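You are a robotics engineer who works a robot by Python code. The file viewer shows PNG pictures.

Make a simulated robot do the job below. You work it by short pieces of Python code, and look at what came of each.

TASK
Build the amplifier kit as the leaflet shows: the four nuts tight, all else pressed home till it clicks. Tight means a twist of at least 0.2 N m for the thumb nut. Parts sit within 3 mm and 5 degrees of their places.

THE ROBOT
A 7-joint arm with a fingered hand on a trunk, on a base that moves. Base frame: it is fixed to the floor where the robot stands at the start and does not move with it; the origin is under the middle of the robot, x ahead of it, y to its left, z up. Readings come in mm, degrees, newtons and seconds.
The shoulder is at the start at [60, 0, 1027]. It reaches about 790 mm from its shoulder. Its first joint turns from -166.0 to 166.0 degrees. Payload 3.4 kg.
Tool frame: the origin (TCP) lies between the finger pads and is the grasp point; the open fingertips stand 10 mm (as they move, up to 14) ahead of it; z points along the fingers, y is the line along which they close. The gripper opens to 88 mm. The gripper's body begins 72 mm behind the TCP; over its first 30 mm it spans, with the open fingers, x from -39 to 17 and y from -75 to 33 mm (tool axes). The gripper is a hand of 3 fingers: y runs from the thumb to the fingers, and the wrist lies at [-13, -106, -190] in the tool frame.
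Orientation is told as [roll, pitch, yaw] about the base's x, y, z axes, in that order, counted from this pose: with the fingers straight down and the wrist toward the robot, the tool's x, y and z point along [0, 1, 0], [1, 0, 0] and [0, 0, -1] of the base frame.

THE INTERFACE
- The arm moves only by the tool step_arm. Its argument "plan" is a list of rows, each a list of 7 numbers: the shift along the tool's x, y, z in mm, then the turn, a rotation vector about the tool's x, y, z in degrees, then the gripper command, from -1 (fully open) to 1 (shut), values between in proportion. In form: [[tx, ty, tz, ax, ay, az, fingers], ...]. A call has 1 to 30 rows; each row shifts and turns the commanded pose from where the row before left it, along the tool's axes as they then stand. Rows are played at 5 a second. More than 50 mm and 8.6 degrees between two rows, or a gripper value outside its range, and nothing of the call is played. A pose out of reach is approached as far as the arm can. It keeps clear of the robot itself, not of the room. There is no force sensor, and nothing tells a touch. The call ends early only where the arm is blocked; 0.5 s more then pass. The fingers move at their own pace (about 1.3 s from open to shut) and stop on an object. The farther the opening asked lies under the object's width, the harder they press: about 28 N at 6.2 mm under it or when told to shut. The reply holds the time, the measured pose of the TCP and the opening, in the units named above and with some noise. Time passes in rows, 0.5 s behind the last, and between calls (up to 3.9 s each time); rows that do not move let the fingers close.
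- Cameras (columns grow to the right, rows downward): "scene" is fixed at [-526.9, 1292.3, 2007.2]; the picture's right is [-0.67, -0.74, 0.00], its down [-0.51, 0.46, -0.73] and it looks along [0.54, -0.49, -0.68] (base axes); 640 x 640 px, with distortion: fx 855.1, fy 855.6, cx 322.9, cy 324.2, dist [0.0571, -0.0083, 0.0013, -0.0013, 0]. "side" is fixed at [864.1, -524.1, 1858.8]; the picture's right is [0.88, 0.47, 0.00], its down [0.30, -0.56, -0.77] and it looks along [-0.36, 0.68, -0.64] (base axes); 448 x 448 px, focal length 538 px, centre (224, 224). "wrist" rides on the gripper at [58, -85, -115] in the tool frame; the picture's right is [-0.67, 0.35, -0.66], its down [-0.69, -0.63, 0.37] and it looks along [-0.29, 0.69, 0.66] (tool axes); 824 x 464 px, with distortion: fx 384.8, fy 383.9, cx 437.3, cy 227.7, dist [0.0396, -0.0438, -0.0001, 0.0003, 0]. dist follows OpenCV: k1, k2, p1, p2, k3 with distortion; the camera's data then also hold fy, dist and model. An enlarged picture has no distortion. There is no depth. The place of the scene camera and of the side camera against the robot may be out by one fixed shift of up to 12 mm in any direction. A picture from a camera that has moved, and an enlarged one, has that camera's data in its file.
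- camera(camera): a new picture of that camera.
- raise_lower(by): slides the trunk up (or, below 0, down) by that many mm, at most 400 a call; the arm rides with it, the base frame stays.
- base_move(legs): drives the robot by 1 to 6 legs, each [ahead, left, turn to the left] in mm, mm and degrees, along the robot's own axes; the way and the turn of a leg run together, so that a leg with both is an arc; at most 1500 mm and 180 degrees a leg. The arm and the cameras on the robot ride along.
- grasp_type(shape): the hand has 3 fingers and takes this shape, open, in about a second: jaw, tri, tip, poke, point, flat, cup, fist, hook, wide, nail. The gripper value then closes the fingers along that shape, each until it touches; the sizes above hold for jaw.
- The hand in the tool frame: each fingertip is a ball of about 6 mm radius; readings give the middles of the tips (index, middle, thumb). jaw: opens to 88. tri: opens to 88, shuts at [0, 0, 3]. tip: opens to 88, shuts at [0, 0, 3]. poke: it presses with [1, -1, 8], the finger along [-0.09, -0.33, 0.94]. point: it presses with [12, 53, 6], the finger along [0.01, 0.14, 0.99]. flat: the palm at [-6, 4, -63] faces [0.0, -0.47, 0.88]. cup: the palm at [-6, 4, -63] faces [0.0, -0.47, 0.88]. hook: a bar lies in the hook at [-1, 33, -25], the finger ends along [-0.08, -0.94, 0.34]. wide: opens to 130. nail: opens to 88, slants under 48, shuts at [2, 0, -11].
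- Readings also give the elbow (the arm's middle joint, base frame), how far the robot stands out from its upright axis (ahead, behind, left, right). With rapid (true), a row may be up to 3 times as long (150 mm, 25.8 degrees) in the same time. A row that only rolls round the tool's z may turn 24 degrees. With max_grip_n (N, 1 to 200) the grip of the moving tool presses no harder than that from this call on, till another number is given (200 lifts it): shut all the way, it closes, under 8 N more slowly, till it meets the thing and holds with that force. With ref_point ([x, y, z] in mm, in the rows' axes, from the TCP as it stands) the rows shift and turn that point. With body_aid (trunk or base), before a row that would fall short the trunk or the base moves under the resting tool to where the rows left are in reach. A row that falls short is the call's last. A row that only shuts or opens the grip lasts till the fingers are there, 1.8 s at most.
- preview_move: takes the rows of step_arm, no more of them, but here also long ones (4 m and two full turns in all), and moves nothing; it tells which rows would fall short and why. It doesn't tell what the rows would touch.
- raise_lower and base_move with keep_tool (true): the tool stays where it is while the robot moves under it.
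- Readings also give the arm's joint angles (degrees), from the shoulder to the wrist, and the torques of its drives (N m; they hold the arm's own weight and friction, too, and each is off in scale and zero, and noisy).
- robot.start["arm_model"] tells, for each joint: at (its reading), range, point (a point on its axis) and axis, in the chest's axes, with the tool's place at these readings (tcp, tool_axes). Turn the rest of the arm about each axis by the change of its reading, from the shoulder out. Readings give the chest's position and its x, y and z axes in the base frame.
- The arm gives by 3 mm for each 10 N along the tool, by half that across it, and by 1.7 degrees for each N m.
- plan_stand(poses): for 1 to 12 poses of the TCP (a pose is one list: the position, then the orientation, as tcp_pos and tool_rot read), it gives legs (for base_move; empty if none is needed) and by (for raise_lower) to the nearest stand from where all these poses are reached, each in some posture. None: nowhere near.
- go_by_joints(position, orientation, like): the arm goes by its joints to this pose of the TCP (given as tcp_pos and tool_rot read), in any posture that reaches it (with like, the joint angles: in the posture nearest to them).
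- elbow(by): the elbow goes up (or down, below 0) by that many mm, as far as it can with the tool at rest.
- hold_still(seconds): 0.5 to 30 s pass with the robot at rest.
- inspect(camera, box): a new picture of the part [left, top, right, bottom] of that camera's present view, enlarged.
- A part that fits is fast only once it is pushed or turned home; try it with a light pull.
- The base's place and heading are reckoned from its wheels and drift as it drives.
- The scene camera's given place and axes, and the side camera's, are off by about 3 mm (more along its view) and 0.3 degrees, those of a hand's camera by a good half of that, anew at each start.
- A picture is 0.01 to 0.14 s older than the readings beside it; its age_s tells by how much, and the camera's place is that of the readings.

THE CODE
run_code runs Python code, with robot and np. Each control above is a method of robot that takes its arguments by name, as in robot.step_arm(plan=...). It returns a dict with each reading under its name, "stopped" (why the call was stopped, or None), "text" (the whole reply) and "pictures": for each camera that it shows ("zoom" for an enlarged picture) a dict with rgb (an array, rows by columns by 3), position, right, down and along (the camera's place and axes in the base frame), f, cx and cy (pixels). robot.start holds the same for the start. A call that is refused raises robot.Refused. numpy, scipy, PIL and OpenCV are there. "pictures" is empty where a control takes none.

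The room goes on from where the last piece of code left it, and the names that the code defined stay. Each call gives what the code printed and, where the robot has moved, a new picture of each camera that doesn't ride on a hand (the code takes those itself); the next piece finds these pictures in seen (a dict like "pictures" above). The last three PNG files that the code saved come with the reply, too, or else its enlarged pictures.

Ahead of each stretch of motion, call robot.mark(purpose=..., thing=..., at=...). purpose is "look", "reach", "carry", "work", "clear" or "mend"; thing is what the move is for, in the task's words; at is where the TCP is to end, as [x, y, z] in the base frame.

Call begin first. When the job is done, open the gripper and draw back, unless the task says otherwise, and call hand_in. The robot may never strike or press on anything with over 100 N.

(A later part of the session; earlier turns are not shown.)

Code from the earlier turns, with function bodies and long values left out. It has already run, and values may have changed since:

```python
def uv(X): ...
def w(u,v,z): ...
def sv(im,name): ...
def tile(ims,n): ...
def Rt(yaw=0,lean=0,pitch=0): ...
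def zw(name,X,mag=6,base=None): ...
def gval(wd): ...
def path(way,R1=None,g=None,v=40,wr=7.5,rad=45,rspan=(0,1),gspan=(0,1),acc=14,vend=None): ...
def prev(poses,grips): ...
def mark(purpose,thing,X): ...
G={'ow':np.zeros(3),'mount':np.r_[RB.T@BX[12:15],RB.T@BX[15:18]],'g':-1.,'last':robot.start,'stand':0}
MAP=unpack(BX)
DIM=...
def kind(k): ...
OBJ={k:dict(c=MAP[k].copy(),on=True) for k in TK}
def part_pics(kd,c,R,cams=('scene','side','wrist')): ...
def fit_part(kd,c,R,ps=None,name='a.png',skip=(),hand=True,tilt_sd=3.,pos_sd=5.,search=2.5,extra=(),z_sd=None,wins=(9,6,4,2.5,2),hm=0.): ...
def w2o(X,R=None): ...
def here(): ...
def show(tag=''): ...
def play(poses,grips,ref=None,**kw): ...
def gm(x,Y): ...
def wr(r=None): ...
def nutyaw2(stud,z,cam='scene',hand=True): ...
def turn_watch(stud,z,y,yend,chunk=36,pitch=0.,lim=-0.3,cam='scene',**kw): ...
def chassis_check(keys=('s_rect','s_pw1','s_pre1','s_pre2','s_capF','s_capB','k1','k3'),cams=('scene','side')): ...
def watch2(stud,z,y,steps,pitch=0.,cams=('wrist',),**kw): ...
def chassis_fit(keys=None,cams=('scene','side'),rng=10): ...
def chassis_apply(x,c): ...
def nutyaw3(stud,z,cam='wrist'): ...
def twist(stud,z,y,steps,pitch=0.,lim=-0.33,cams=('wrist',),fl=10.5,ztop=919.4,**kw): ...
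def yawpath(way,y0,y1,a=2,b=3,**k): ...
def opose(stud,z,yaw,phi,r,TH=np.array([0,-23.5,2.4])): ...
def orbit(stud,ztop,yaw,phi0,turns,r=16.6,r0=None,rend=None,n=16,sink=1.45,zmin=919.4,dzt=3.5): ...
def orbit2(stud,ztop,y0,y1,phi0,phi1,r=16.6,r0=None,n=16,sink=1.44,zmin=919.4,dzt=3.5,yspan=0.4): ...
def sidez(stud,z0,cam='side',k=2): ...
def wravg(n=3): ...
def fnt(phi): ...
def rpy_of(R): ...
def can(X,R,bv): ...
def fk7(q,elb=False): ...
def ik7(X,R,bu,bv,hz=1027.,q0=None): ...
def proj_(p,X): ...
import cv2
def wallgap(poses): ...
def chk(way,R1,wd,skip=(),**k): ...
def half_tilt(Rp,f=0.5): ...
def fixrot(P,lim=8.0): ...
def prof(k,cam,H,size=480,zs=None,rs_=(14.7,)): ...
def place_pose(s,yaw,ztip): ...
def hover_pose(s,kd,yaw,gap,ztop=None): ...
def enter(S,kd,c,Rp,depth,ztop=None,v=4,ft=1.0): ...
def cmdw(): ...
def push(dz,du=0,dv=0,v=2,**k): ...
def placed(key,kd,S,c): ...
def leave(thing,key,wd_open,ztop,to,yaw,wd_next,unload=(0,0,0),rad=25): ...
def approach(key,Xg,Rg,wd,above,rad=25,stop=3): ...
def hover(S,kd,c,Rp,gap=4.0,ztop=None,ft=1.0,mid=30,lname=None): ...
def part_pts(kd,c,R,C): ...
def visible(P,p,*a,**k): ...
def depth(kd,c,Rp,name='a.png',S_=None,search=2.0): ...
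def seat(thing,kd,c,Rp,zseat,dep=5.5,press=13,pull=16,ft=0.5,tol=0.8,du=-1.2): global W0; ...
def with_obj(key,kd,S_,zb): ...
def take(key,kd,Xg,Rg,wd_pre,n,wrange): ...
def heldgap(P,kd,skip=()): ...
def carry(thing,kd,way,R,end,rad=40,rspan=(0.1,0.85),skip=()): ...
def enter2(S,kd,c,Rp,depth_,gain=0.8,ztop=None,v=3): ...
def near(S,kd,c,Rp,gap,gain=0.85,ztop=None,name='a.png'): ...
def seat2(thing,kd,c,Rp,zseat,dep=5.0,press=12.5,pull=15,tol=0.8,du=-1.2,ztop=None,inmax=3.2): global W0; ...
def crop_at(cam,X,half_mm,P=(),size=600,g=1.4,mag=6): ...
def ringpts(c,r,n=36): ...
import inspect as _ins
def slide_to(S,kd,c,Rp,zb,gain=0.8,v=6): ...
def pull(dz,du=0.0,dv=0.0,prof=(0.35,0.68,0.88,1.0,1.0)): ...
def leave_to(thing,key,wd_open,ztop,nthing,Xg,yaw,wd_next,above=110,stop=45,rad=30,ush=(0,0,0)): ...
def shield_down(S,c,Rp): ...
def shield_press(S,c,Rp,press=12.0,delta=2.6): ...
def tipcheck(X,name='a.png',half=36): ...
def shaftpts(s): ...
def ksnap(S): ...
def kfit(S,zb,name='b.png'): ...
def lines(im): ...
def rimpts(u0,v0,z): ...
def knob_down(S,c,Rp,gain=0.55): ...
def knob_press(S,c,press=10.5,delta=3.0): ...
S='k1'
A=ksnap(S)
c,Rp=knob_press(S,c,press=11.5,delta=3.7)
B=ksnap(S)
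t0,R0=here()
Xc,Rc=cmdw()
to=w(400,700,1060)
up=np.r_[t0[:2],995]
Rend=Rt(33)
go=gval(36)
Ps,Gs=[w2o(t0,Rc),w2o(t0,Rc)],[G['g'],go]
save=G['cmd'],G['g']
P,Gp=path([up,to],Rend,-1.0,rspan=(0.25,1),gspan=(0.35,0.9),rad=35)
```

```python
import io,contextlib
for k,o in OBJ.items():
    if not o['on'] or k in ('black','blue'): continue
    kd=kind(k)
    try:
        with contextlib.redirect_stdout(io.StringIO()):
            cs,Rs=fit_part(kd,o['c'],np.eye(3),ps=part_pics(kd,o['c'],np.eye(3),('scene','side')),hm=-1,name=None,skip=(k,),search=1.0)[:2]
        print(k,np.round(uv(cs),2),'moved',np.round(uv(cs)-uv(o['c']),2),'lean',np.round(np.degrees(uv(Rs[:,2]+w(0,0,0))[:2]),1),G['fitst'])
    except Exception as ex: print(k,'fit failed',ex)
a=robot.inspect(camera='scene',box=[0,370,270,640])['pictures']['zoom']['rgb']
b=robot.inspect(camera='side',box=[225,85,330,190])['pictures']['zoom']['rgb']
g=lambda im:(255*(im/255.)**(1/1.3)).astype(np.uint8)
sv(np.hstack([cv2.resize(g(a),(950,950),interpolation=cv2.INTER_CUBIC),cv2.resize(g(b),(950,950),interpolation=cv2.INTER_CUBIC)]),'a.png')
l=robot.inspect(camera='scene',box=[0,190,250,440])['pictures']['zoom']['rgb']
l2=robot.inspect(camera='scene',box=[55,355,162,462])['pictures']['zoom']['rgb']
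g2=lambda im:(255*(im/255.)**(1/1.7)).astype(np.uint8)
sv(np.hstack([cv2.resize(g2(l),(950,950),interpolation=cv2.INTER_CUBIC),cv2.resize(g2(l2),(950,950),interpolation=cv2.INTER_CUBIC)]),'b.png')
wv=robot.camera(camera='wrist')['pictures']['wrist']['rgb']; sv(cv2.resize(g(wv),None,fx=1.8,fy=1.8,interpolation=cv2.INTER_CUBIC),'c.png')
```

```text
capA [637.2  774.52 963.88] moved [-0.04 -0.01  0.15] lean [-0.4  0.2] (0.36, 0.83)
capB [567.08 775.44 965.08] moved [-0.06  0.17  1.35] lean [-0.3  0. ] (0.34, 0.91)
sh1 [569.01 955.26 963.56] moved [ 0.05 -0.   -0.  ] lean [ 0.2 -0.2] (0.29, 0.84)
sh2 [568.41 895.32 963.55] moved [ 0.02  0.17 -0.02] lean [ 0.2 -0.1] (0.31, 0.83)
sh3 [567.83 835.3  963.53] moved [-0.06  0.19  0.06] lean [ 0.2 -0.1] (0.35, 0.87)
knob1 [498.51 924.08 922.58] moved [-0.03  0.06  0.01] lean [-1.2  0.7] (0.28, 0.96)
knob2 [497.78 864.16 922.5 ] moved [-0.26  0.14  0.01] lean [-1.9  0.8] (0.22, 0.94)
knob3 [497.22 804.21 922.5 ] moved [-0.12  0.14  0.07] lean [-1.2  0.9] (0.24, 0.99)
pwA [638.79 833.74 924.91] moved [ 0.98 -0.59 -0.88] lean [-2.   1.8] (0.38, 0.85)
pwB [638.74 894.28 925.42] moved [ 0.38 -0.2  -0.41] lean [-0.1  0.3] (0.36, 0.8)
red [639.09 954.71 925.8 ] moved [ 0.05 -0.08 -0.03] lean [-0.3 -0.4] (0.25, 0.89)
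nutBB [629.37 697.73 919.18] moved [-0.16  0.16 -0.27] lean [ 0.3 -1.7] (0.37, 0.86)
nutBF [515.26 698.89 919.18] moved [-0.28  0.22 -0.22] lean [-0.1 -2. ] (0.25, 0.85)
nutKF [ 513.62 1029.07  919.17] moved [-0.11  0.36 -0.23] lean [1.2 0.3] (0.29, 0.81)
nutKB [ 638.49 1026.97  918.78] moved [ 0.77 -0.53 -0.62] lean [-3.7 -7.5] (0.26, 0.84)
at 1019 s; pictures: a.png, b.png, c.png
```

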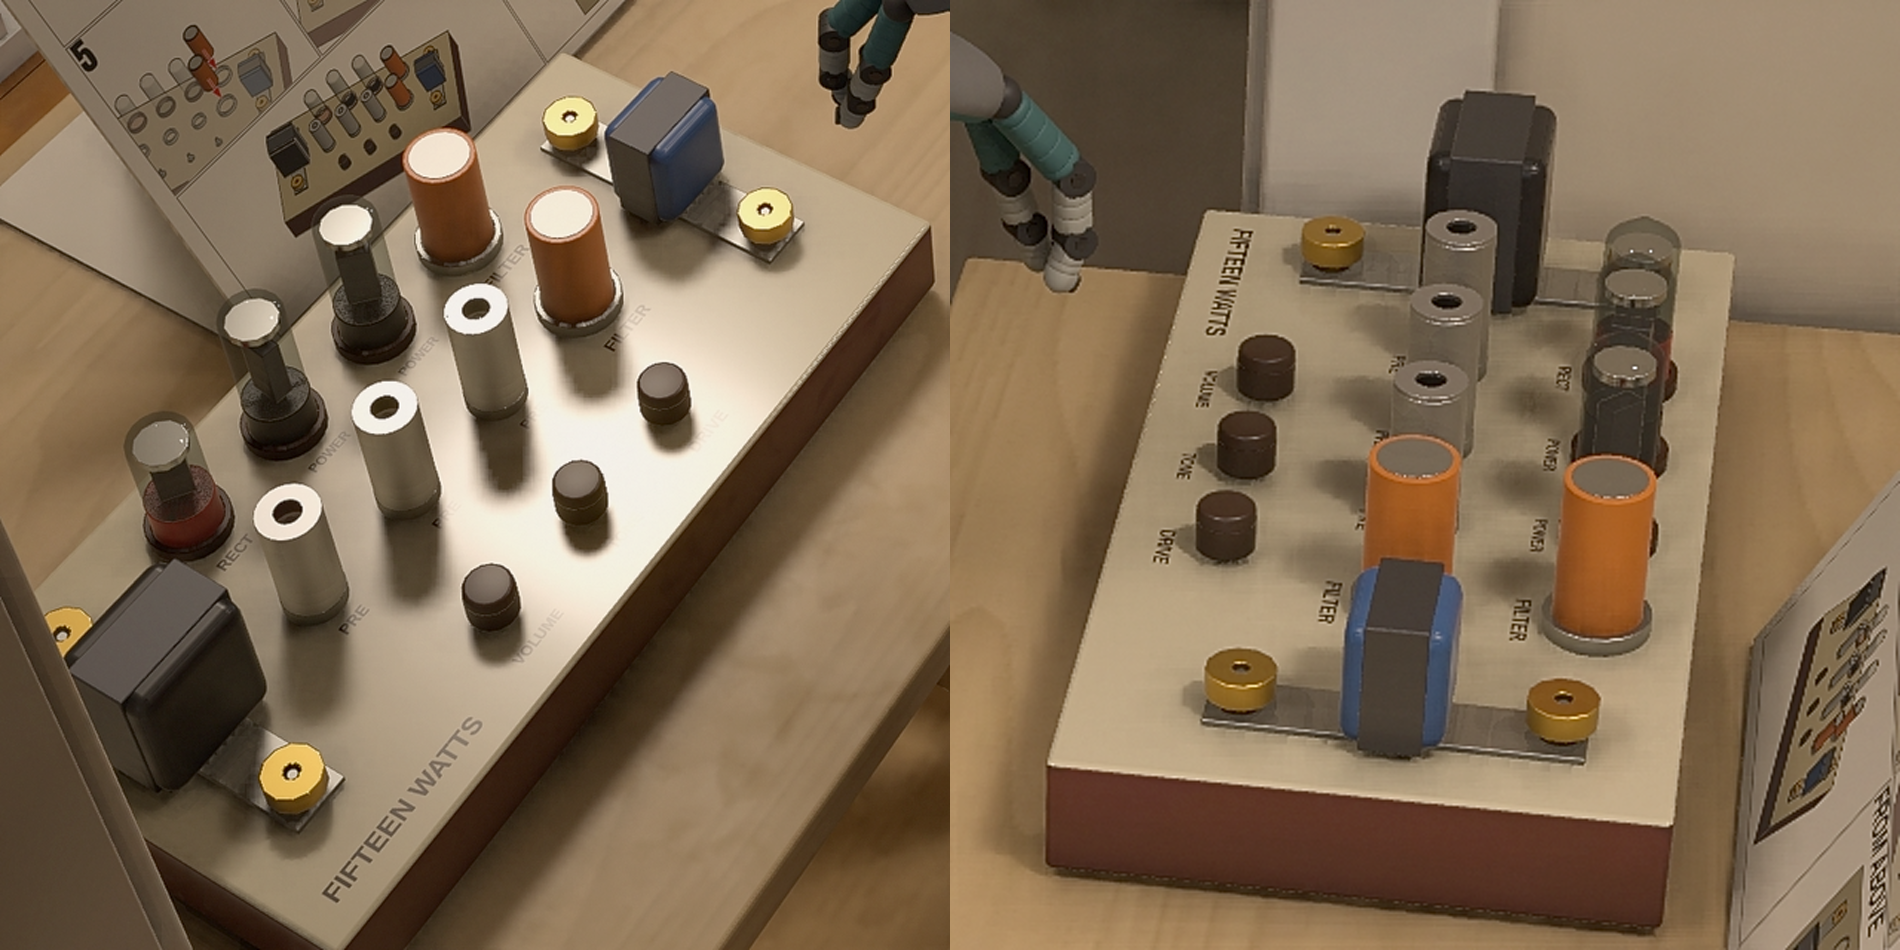

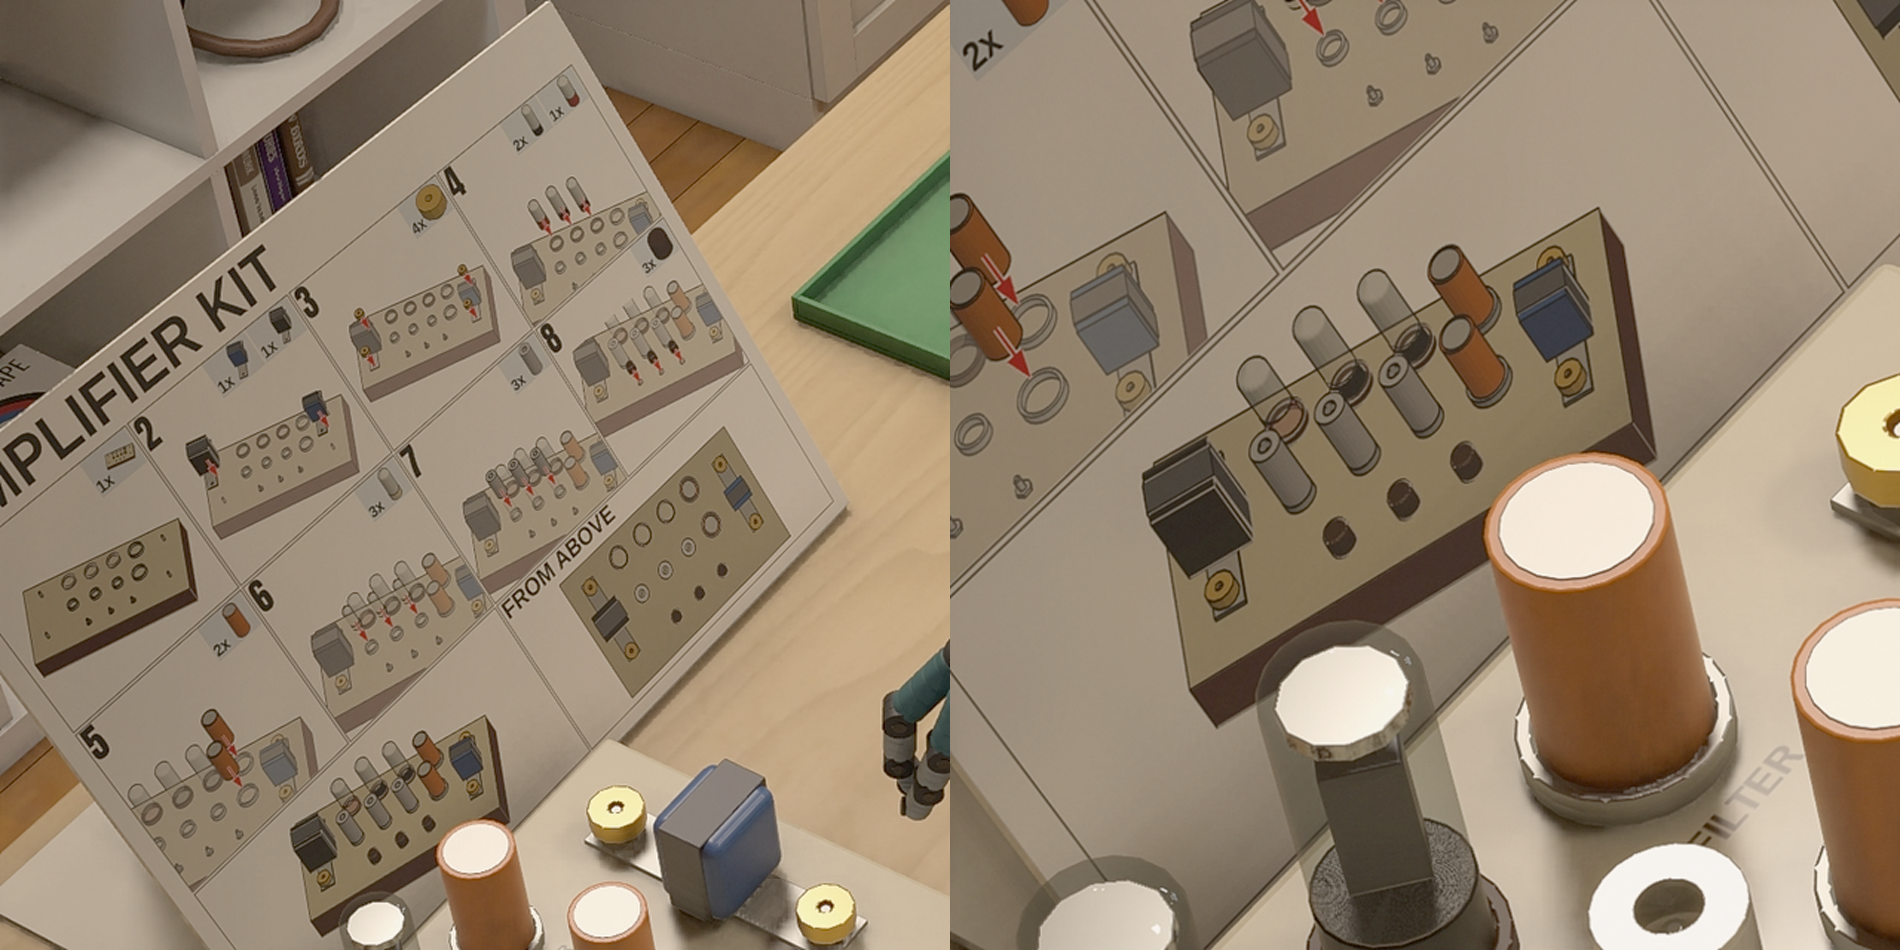

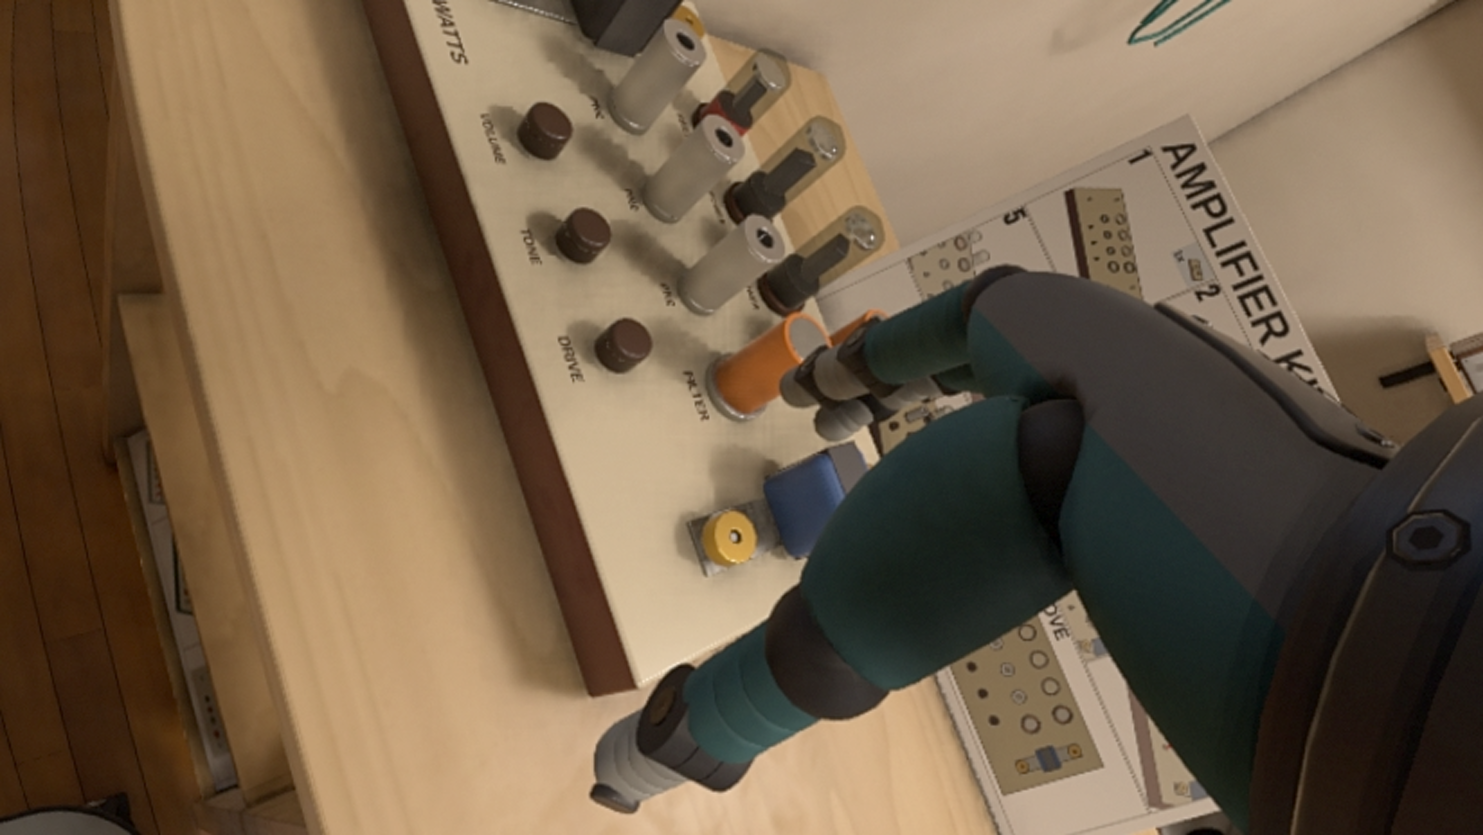

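```python
print(DIM['cap'],{k:np.round(uv(MAP[k]),2) for k in MAP if 'cap' in k.lower()})
print(np.round(uv(OBJ['capA']['c']),2),np.round(uv(OBJ['capB']['c']),2))
ZP={}
Xm=(OBJ['capA']['c']+OBJ['capB']['c'])/2-[0,0,20]
for cam in ('scene','side'): ZP[cam]=zw(cam,Xm,mag=6)
def crop_p(p,X,half_mm,P=(),size=600,g=1.4):
    C=np.array(p['position']); im=(255*(p['rgb']/255.)**(1/g)).astype(np.uint8)
    cen=proj_(p,X); sc=p['f']/((X-C)@np.array(p['along'])); kf=size/(2*sc*half_mm)
    M=np.array([[kf,0,size/2-kf*cen[0]],[0,kf,size/2-kf*cen[1]]])
    im=cv2.warpAffine(im,M,(size,size),flags=cv2.INTER_CUBIC)
    for q in P:
        a=M@np.r_[proj_(p,q),1]; cv2.circle(im,(int(round(a[0])),int(round(a[1]))),1,(0,255,255),-1)
    return im
ims=[]
for cam in ('scene','side'):
    for k in ('capA','capB'):
        cc=np.r_[OBJ[k]['c'][:2],963.7]
        P=[cc+r*np.array([np.cos(a),np.sin(a),0]) for r in (12.0,) for a in np.linspace(0,2*np.pi,40,endpoint=False)]+[cc]
        ims.append(crop_p(ZP[cam],cc,20,P=P,size=700,g=1.0))
sv(tile(ims,2),'a.png')
```

```text
[16.2, 61.8, 13.65] {'s_capB': array([637.27, 774.5 , 908.49]), 's_capF': array([567.28, 775.17, 908.49]), 'capA': array([ 682.08, -122.21,  919.07]), 'capB': array([433.58, -18.36, 919.07])}
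[637.24 774.53 963.73] [567.14 775.27 963.73]
at 1022 s; pictures: a.png
```

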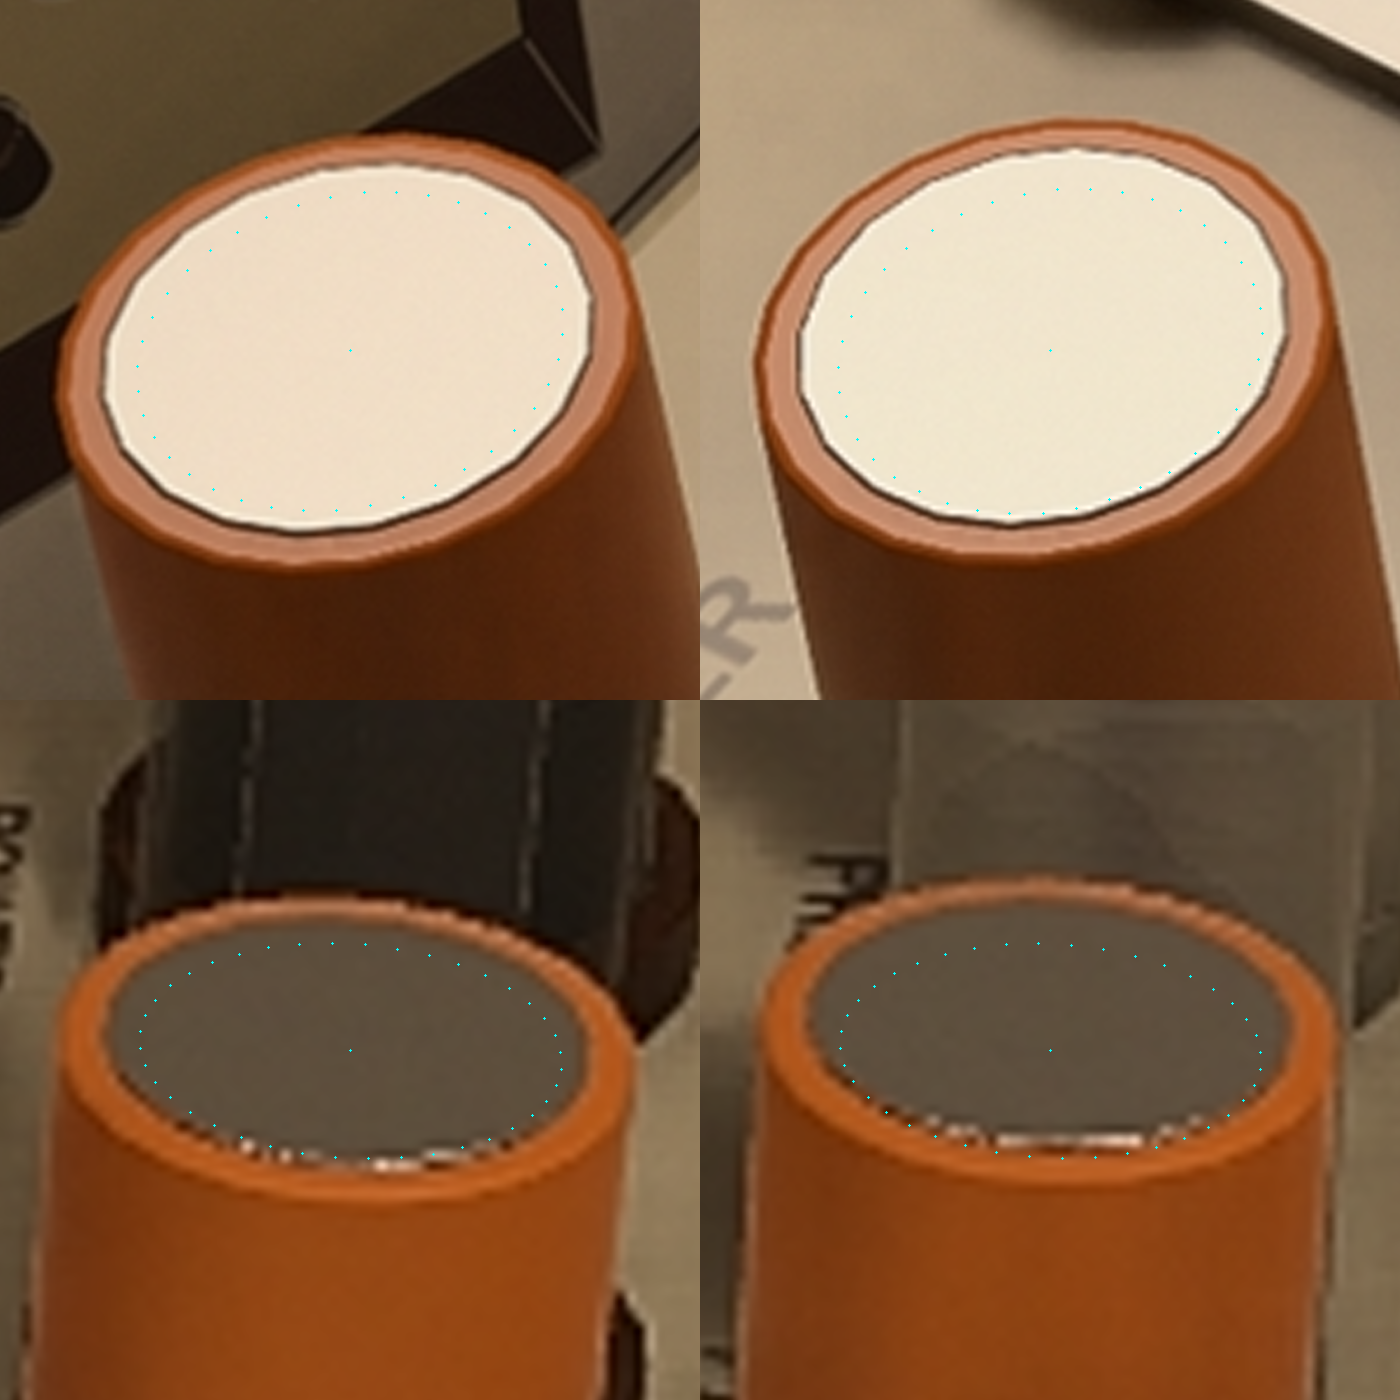

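```python
import os,glob
print(os.getcwd()); fs=sorted(glob.glob('**/*.png',recursive=True)); print(len(fs),fs[:5],fs[-8:])
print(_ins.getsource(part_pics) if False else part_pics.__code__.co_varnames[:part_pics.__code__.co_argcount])
for k,s in (('pwA',None),('pwB',None),('red',None),('capA',None),('capB',None)):
    o=OBJ[k]; kd=kind(k)
    ps=part_pics(kd,o['c'],np.eye(3),('scene',))
    with contextlib.redirect_stdout(io.StringIO()):
        cs,Rs=fit_part(kd,o['c'],np.eye(3),ps=ps,hm=-1,name='p_%s.png'%k,skip=(k,),search=0.5,pos_sd=0.02,z_sd=5,tilt_sd=0.05)[:2]
    print(k,np.round(uv(cs),2),'moved',np.round(uv(cs)-uv(o['c']),2),G['fitst'])
from PIL import Image
sv(tile([np.array(Image.open('p_%s.png'%k).convert('RGB'))[:,:600] for k in('pwA','pwB','red')],3),'a.png')
```

```text
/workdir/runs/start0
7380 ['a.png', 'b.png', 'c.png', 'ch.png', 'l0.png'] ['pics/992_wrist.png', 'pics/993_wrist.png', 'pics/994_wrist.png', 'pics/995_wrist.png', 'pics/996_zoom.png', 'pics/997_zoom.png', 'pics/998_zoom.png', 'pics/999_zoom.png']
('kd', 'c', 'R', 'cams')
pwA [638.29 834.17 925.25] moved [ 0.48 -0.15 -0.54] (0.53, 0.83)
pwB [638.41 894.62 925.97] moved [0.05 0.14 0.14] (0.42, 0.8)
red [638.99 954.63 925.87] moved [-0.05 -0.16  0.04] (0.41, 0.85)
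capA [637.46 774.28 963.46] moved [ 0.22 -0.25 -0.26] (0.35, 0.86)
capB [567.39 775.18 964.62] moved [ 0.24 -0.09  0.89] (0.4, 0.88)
at 1067 s; pictures: p_capA.png, p_capB.png, a.png
```

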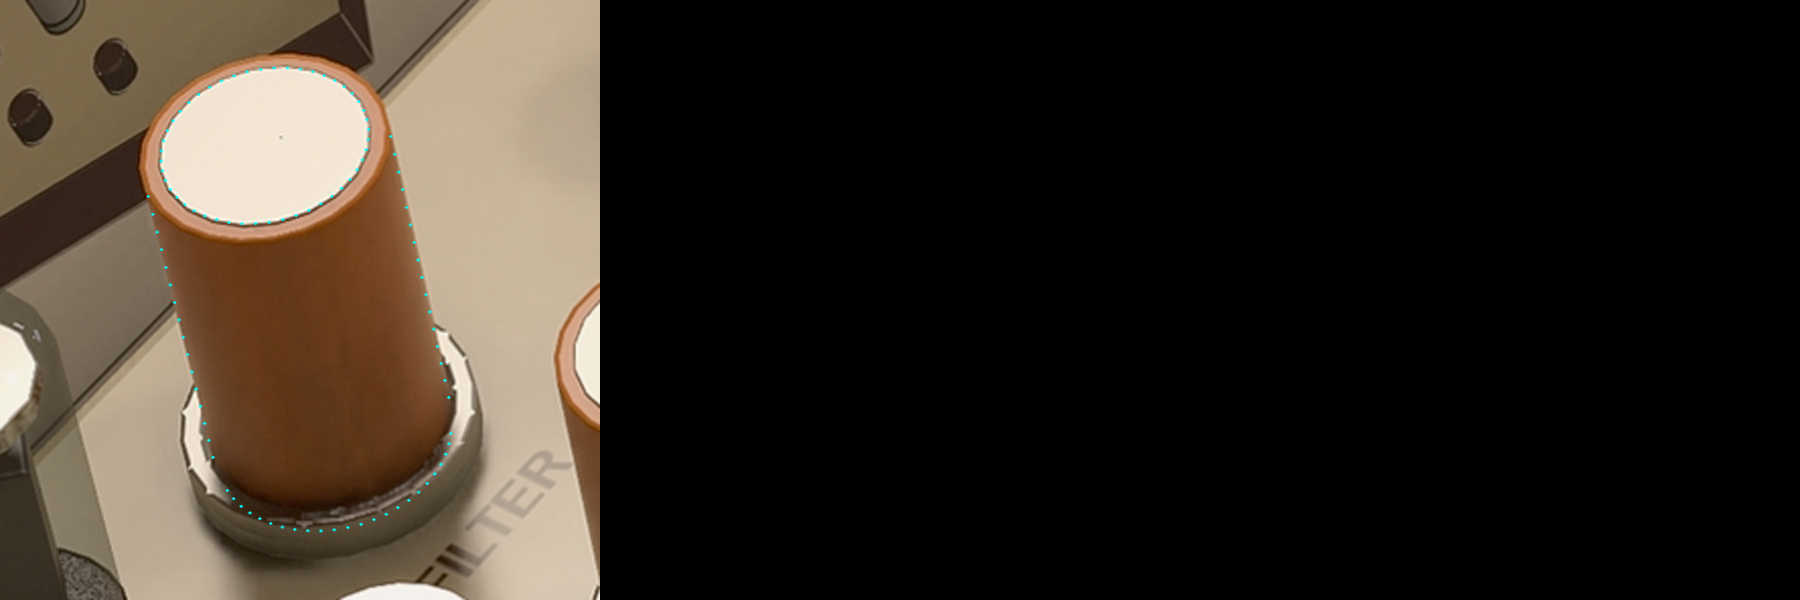

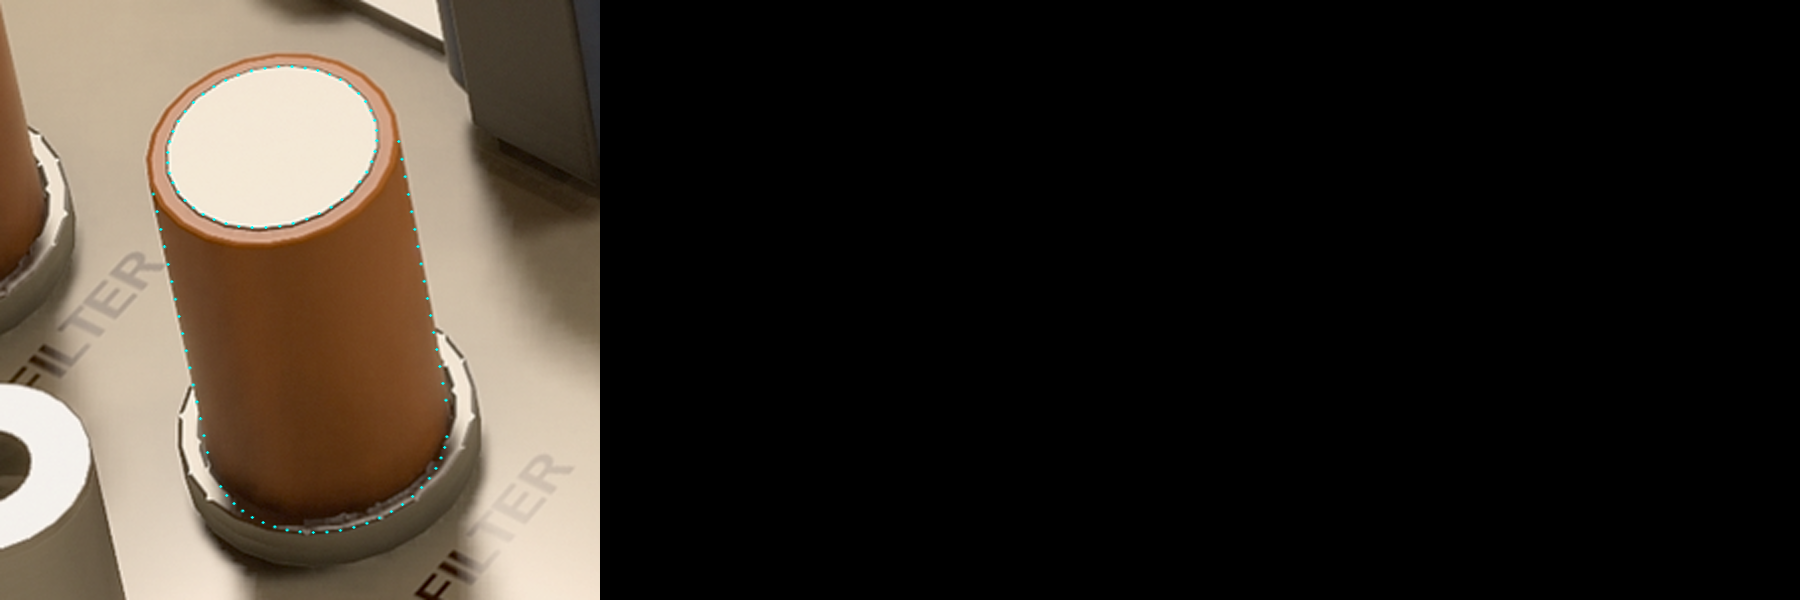

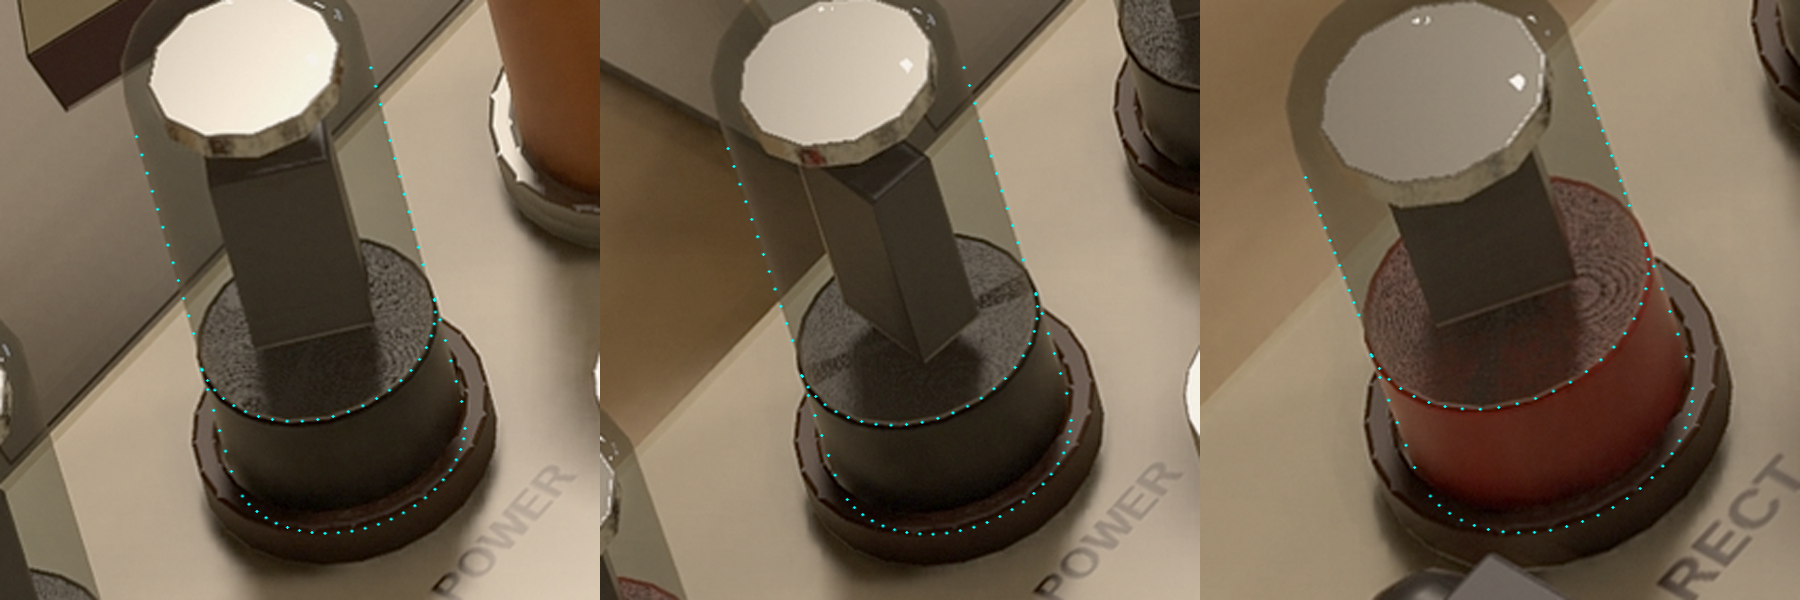

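```python
import re,json
zf=sorted(glob.glob('pics/*_zoom.png'),key=lambda f:int(re.findall(r'(\d+)_',f)[0]))
print(len(zf),zf[-1])
im=Image.open(zf[-1]); print(im.size,im.info)
```

```text
1809 pics/7684_zoom.png
(640, 640) {}
at 1067 s; pictures: none, as the robot has not moved
```

```python
print(sorted(glob.glob('pics/7684*'))+sorted(glob.glob('pics/7683*')))
from collections import Counter
print(Counter(re.sub(r'^\d+','',os.path.basename(f)) for f in os.listdir('pics')))
im=Image.open(zf[-1]); im.load(); print(im.info, getattr(im,'text',None))
print({k:(v if k!='rgb' else v.shape) for k,v in ZP['side'].items()})
```

```text
['pics/7684_zoom.json', 'pics/7684_zoom.png', 'pics/7683_wrist.json', 'pics/7683_wrist.png']
Counter({'_wrist.png': 5323, '_wrist.json': 5323, '_zoom.png': 1809, '_zoom.json': 1809, '_side.json': 181, '_side.png': 181, '_scene.png': 179, '_scene.json': 179})
{} {}
{'position': array([ 861.11, -512.64, 1856.25]), 'right': array([ 0.88,  0.47, -0.  ]), 'down': array([ 0.3 , -0.56, -0.77]), 'along': array([-0.36,  0.68, -0.64]), 'f': 3171.9, 'cx': -147.4, 'cy': 707.4, 'age_s': 0.103, 'rgb': (448, 448, 3), 'name': 'side'}
at 1067 s; pictures: none, as the robot has not moved
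```

```python
print(open('pics/7684_zoom.json').read())
META=[]
for f in zf:
    j=json.load(open(f[:-4]+'.json')); pos=np.array(j['position'])
    cam='scene' if np.linalg.norm(pos-[-526.9,1292.3,2007.2])<30 else 'side' if np.linalg.norm(pos-[864.1,-524.1,1858.8])<30 else None
    if cam: META.append((int(re.findall(r'(\d+)_',f)[0]),cam,f,j))
print(len(META))
print({k:(v if k!='rgb' else v.shape) for k,v in ZP['scene'].items()})
print([ (m[0],m[1],m[3]['f'],m[3]['cx'],m[3]['cy']) for m in META[-9:]])
```

```text
{"position": [-526.8, 1292.3, 2007.2], "right": [-0.668, -0.7442, 0.0], "down": [-0.5072, 0.4553, -0.7317], "along": [0.5445, -0.4888, -0.6816], "f": 5088.8, "cx": 1266.9, "cy": -383.5, "age_s": 0.105}
856
{'position': array([-528.63, 1305.87, 2007.75]), 'right': array([-0.67, -0.75, -0.  ]), 'down': array([-0.51,  0.46, -0.73]), 'along': array([ 0.54, -0.49, -0.68]), 'f': 5085.0, 'cx': 1372.3, 'cy': -305.7, 'age_s': 0.105, 'rgb': (640, 640, 3), 'name': 'scene'}
[(7581, 'scene', 2194.4, 823.8, 343.6), (7582, 'scene', 5135.2, 1599.7, -183.3), (7584, 'scene', 5085.0, 1372.3, -305.7), (7585, 'side', 3171.9, -147.4, 707.4), (7586, 'scene', 5092.6, 1620.4, -417.9), (7611, 'scene', 5100.3, 1773.9, -577.4), (7636, 'scene', 5104.2, 1908.3, -759.4), (7661, 'scene', 5088.8, 1467.5, -282.3), (7684, 'scene', 5088.8, 1266.9, -383.5)]
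at 1067 s; pictures: none, as the robot has not moved
```

```python
def oldp(m):
    p=dict(ZP[m[1]]); j=m[3]; p.update(f=j['f'],cx=j['cx'],cy=j['cy']); p['rgb']=None; return p
def covers(m,X,mg=40):
    p=oldp(m); n=640 if m[1]=='scene' else 448
    if p['f']<(4500 if m[1]=='scene' else 2800): return False
    a=proj_(p,X); return mg<a[0]<n-mg and mg<a[1]<n-mg
def load(m):
    p=oldp(m); p['rgb']=np.array(Image.open(m[2]).convert('RGB')); return p
def track(X,cam,half,ref=None,lo=0,size=200,mask_r=None):
    ms=[m for m in META if m[1]==cam and m[0]>=lo and covers(m,X)]
    R_=crop_p(load(ms[-1]) if ref is None else ref,X,half,size=size,g=1.0).astype(np.float32); out=[]
    k=size/(2*half)
    for m in ms:
        I=crop_p(load(m),X,half*1.3,size=int(size*1.3),g=1.0).astype(np.float32)
        r=cv2.matchTemplate(I,R_,cv2.TM_CCOEFF_NORMED); _,mx,_,loc=cv2.minMaxLoc(r); o=(int(size*1.3)-size)/2
        out.append((m[0],round(mx,2),round((loc[0]-o)/k,2),round((loc[1]-o)/k,2)))
    return out
def summar(out,thr=0.8):
    g=[o for o in out if o[1]>thr]; res=[]
    for o in g:
        if res and abs(res[-1][3]-o[3])<0.22 and abs(res[-1][2]-o[2])<0.3: res[-1][1]=o[0]; res[-1][4]+=1
        else: res.append([o[0],o[0],o[2],o[3],1])
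    return res
for k in ('capB','capA'):
    for cam in ('side','scene'):
        print(k,cam,summar(track(OBJ[k]['c']+[0,0,0],cam,12.5 if cam=='side' else 14,lo=3000)))
```

```text
capB side [[4754, 7585, 0.0, 0.0, 79]]
capB scene [[4753, 7684, 0.0, 0.0, 17]]
capA side [[4827, 4827, -0.12, -1.12, 1], [4840, 7585, 0.0, 0.0, 65]]
capA scene [[4826, 7684, -0.14, 0.0, 13]]
at 1067 s; pictures: none, as the robot has not moved
```

```python
X=OBJ['capB']['c']
o=track(X,'side',12.5,lo=4400); print([x for x in o if x[0]<4900])
ms=[m for m in META if m[1]=='side' and 4600<m[0]<4850 and covers(m,X)]
ims=[]
for m in ms:
    im=crop_p(load(m),X,24,size=300,g=1.3); im[150,::3]=(0,255,255); cv2.putText(im,str(m[0]),(5,20),0,0.6,(255,255,255),2); ims.append(im)
sv(tile(ims,6),'a.png')
```

```text
[(4402, 0.16, 3.75, -1.0), (4419, 0.16, 3.75, -0.88), (4434, 0.16, 3.75, -1.0), (4447, 0.16, 3.75, -1.0), (4451, 0.17, 3.75, -0.75), (4460, 0.16, 3.75, -1.0), (4473, 0.16, 3.75, -1.0), (4500, 0.16, 3.75, -1.0), (4575, 0.18, 3.75, 2.62), (4591, 0.17, -0.38, 2.38), (4606, 0.17, -0.38, 2.38), (4619, 0.17, -0.38, 2.38), (4632, 0.17, -0.38, 2.38), (4654, 0.16, 3.75, -1.0), (4690, 0.32, 0.12, -3.75), (4705, 0.67, 0.62, -1.0), (4718, 0.73, -0.12, 1.0), (4731, 0.73, -0.12, 1.0), (4754, 0.83, 0.0, 0.0), (4795, 0.84, 0.0, 0.12), (4812, 0.8, 0.0, 0.0), (4827, 0.73, 0.0, 0.12), (4840, 0.7, 0.0, 0.12), (4853, 0.72, 0.0, 0.12), (4871, 0.8, 0.0, 0.0)]
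at 1067 s; pictures: a.png
```

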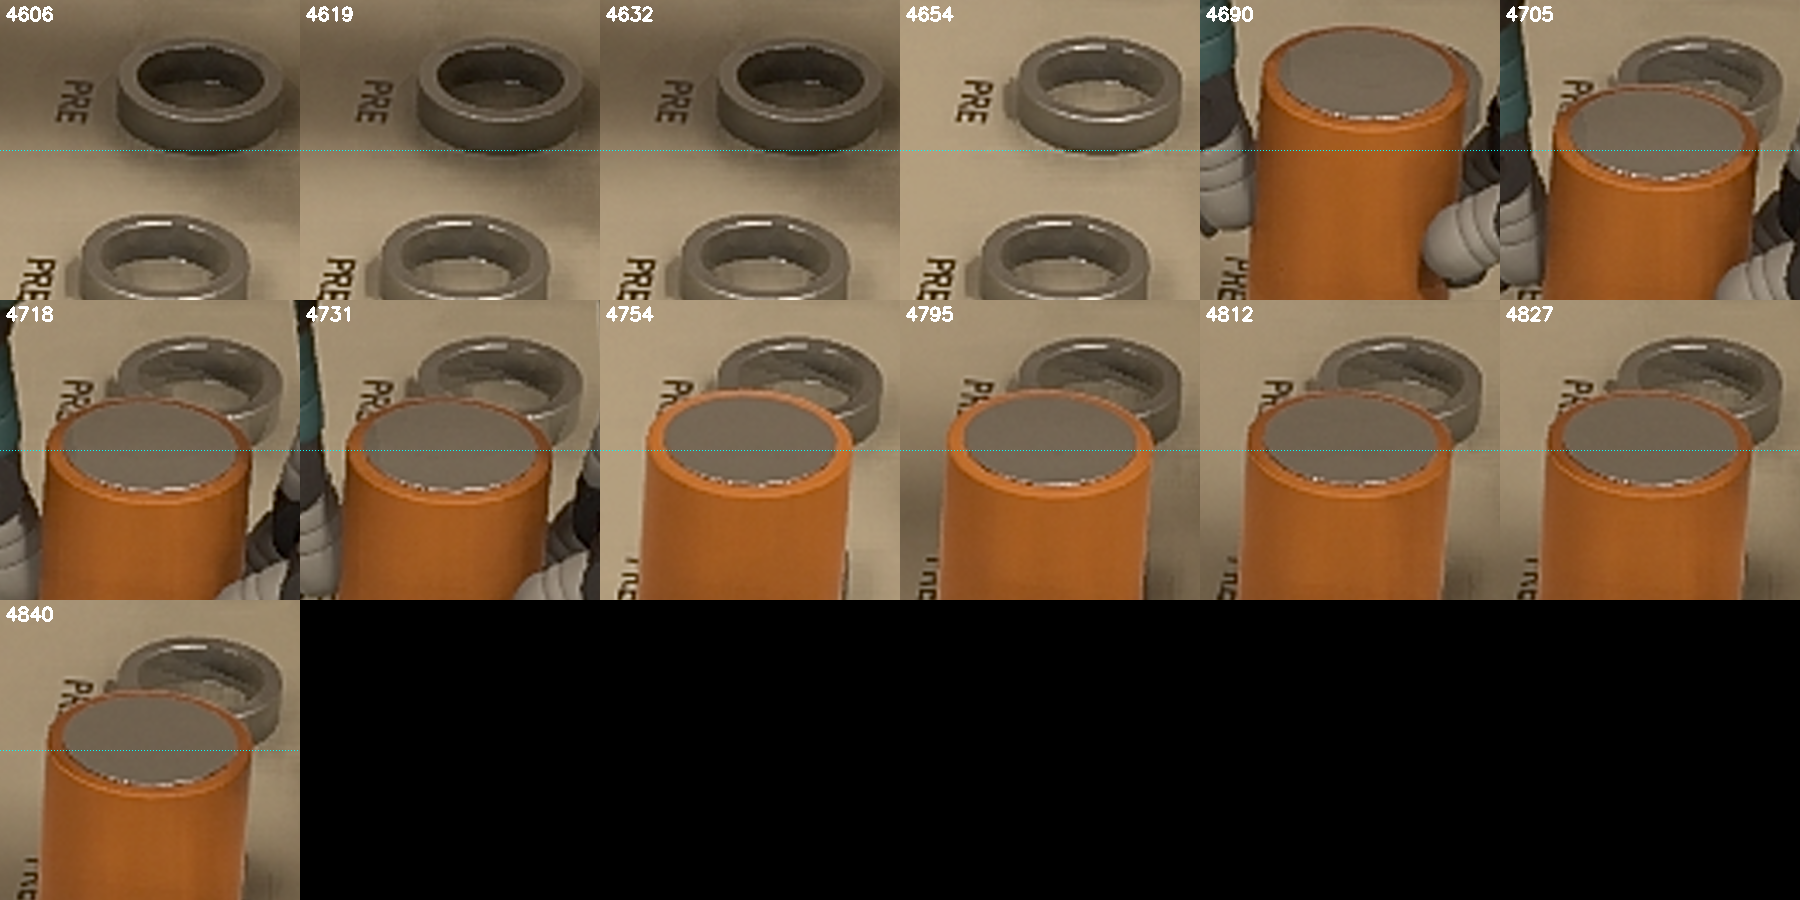

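```python
def hist(X,cam,half,refid,lo,hi,thr=0.55):
    ms=[m for m in META if m[1]==cam and lo<=m[0]<=hi and covers(m,X,25)]
    ref=[m for m in ms if m[0]<=refid][-1]; size=200; k=size/(2*half)
    def prep(I):
        I=cv2.cvtColor(I,cv2.COLOR_RGB2GRAY).astype(np.float32); return cv2.GaussianBlur(I,(0,0),1.5)-cv2.GaussianBlur(I,(0,0),10)
    R_=prep(crop_p(load(ref),X,half*1.4,size=280,g=1.0))[40:240,40:240]; out=[]
    for m in ms:
        I=prep(crop_p(load(m),X,half*1.4,size=280,g=1.0)); r=cv2.matchTemplate(I,R_,cv2.TM_CCOEFF_NORMED); _,mx,_,loc=cv2.minMaxLoc(r)
        if mx>thr: out.append((m[0],round(mx,2),round((loc[0]-40)/k,2),round((loc[1]-40)/k,2)))
    return ref,out
ims=[]
for k,z,half,refid in (('red',960,13,9999),('pwB',975,13,9999),('pwA',975,13,9999),('t1',943,9,5290),('t2',943,9,5290),('t3',943,9,5290)):
    X=np.r_[OBJ[k]['c'][:2],z]
    for cam in ('side','scene'):
        ref,o=hist(X,cam,half,refid,4000,refid if refid<9000 else 9999)
        res=[]
        for x in o:
            if res and abs(res[-1][3]-x[3])<0.25 and abs(res[-1][2]-x[2])<0.3: res[-1][1]=x[0]; res[-1][4]+=1
            else: res.append([x[0],x[0],x[2],x[3],1])
        print(k,cam,'ref',ref[0],res)
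        ims.append(crop_p(load(ref),X,half*1.4,size=280,g=1.3))
sv(tile(ims,6),'a.png')
```

```text
red side ref 7585 [[4447, 7585, 0.0, 0.0, 78]]
red scene ref 7636 [[4326, 7636, 0.0, 0.0, 22]]
pwB side ref 7585 [[4434, 4434, -0.78, -1.3, 1], [4447, 4447, 0.0, -0.13, 1], [4451, 4451, 0.0, 0.13, 1], [4460, 5396, 0.0, -0.13, 43], [5397, 5411, 0.0, 0.13, 2], [5426, 7585, 0.13, -0.13, 31]]
pwB scene ref 7636 [[4499, 7636, -0.13, 0.0, 27]]
pwA side ref 7585 [[4606, 4606, 0.65, -0.65, 1], [4619, 7585, 0.0, 0.0, 72]]
pwA scene ref 7661 [[4653, 7661, 0.0, -0.13, 31]]
t1 side ref 5262 [[4969, 5262, -0.18, -0.09, 13]]
t1 scene ref 5258 [[5000, 5258, 0.09, 0.09, 9]]
t2 side ref 5262 [[5081, 5081, -0.72, -0.72, 1], [5094, 5262, -0.09, 0.0, 12]]
t2 scene ref 5259 [[5080, 5080, 0.99, -1.62, 1], [5093, 5259, 0.0, 0.0, 12]]
t3 side ref 5262 [[5217, 5262, 0.0, -0.09, 6]]
t3 scene ref 5259 [[5203, 5203, -0.27, -2.25, 1], [5216, 5259, 0.0, -0.09, 5]]
at 1067 s; pictures: a.png
```

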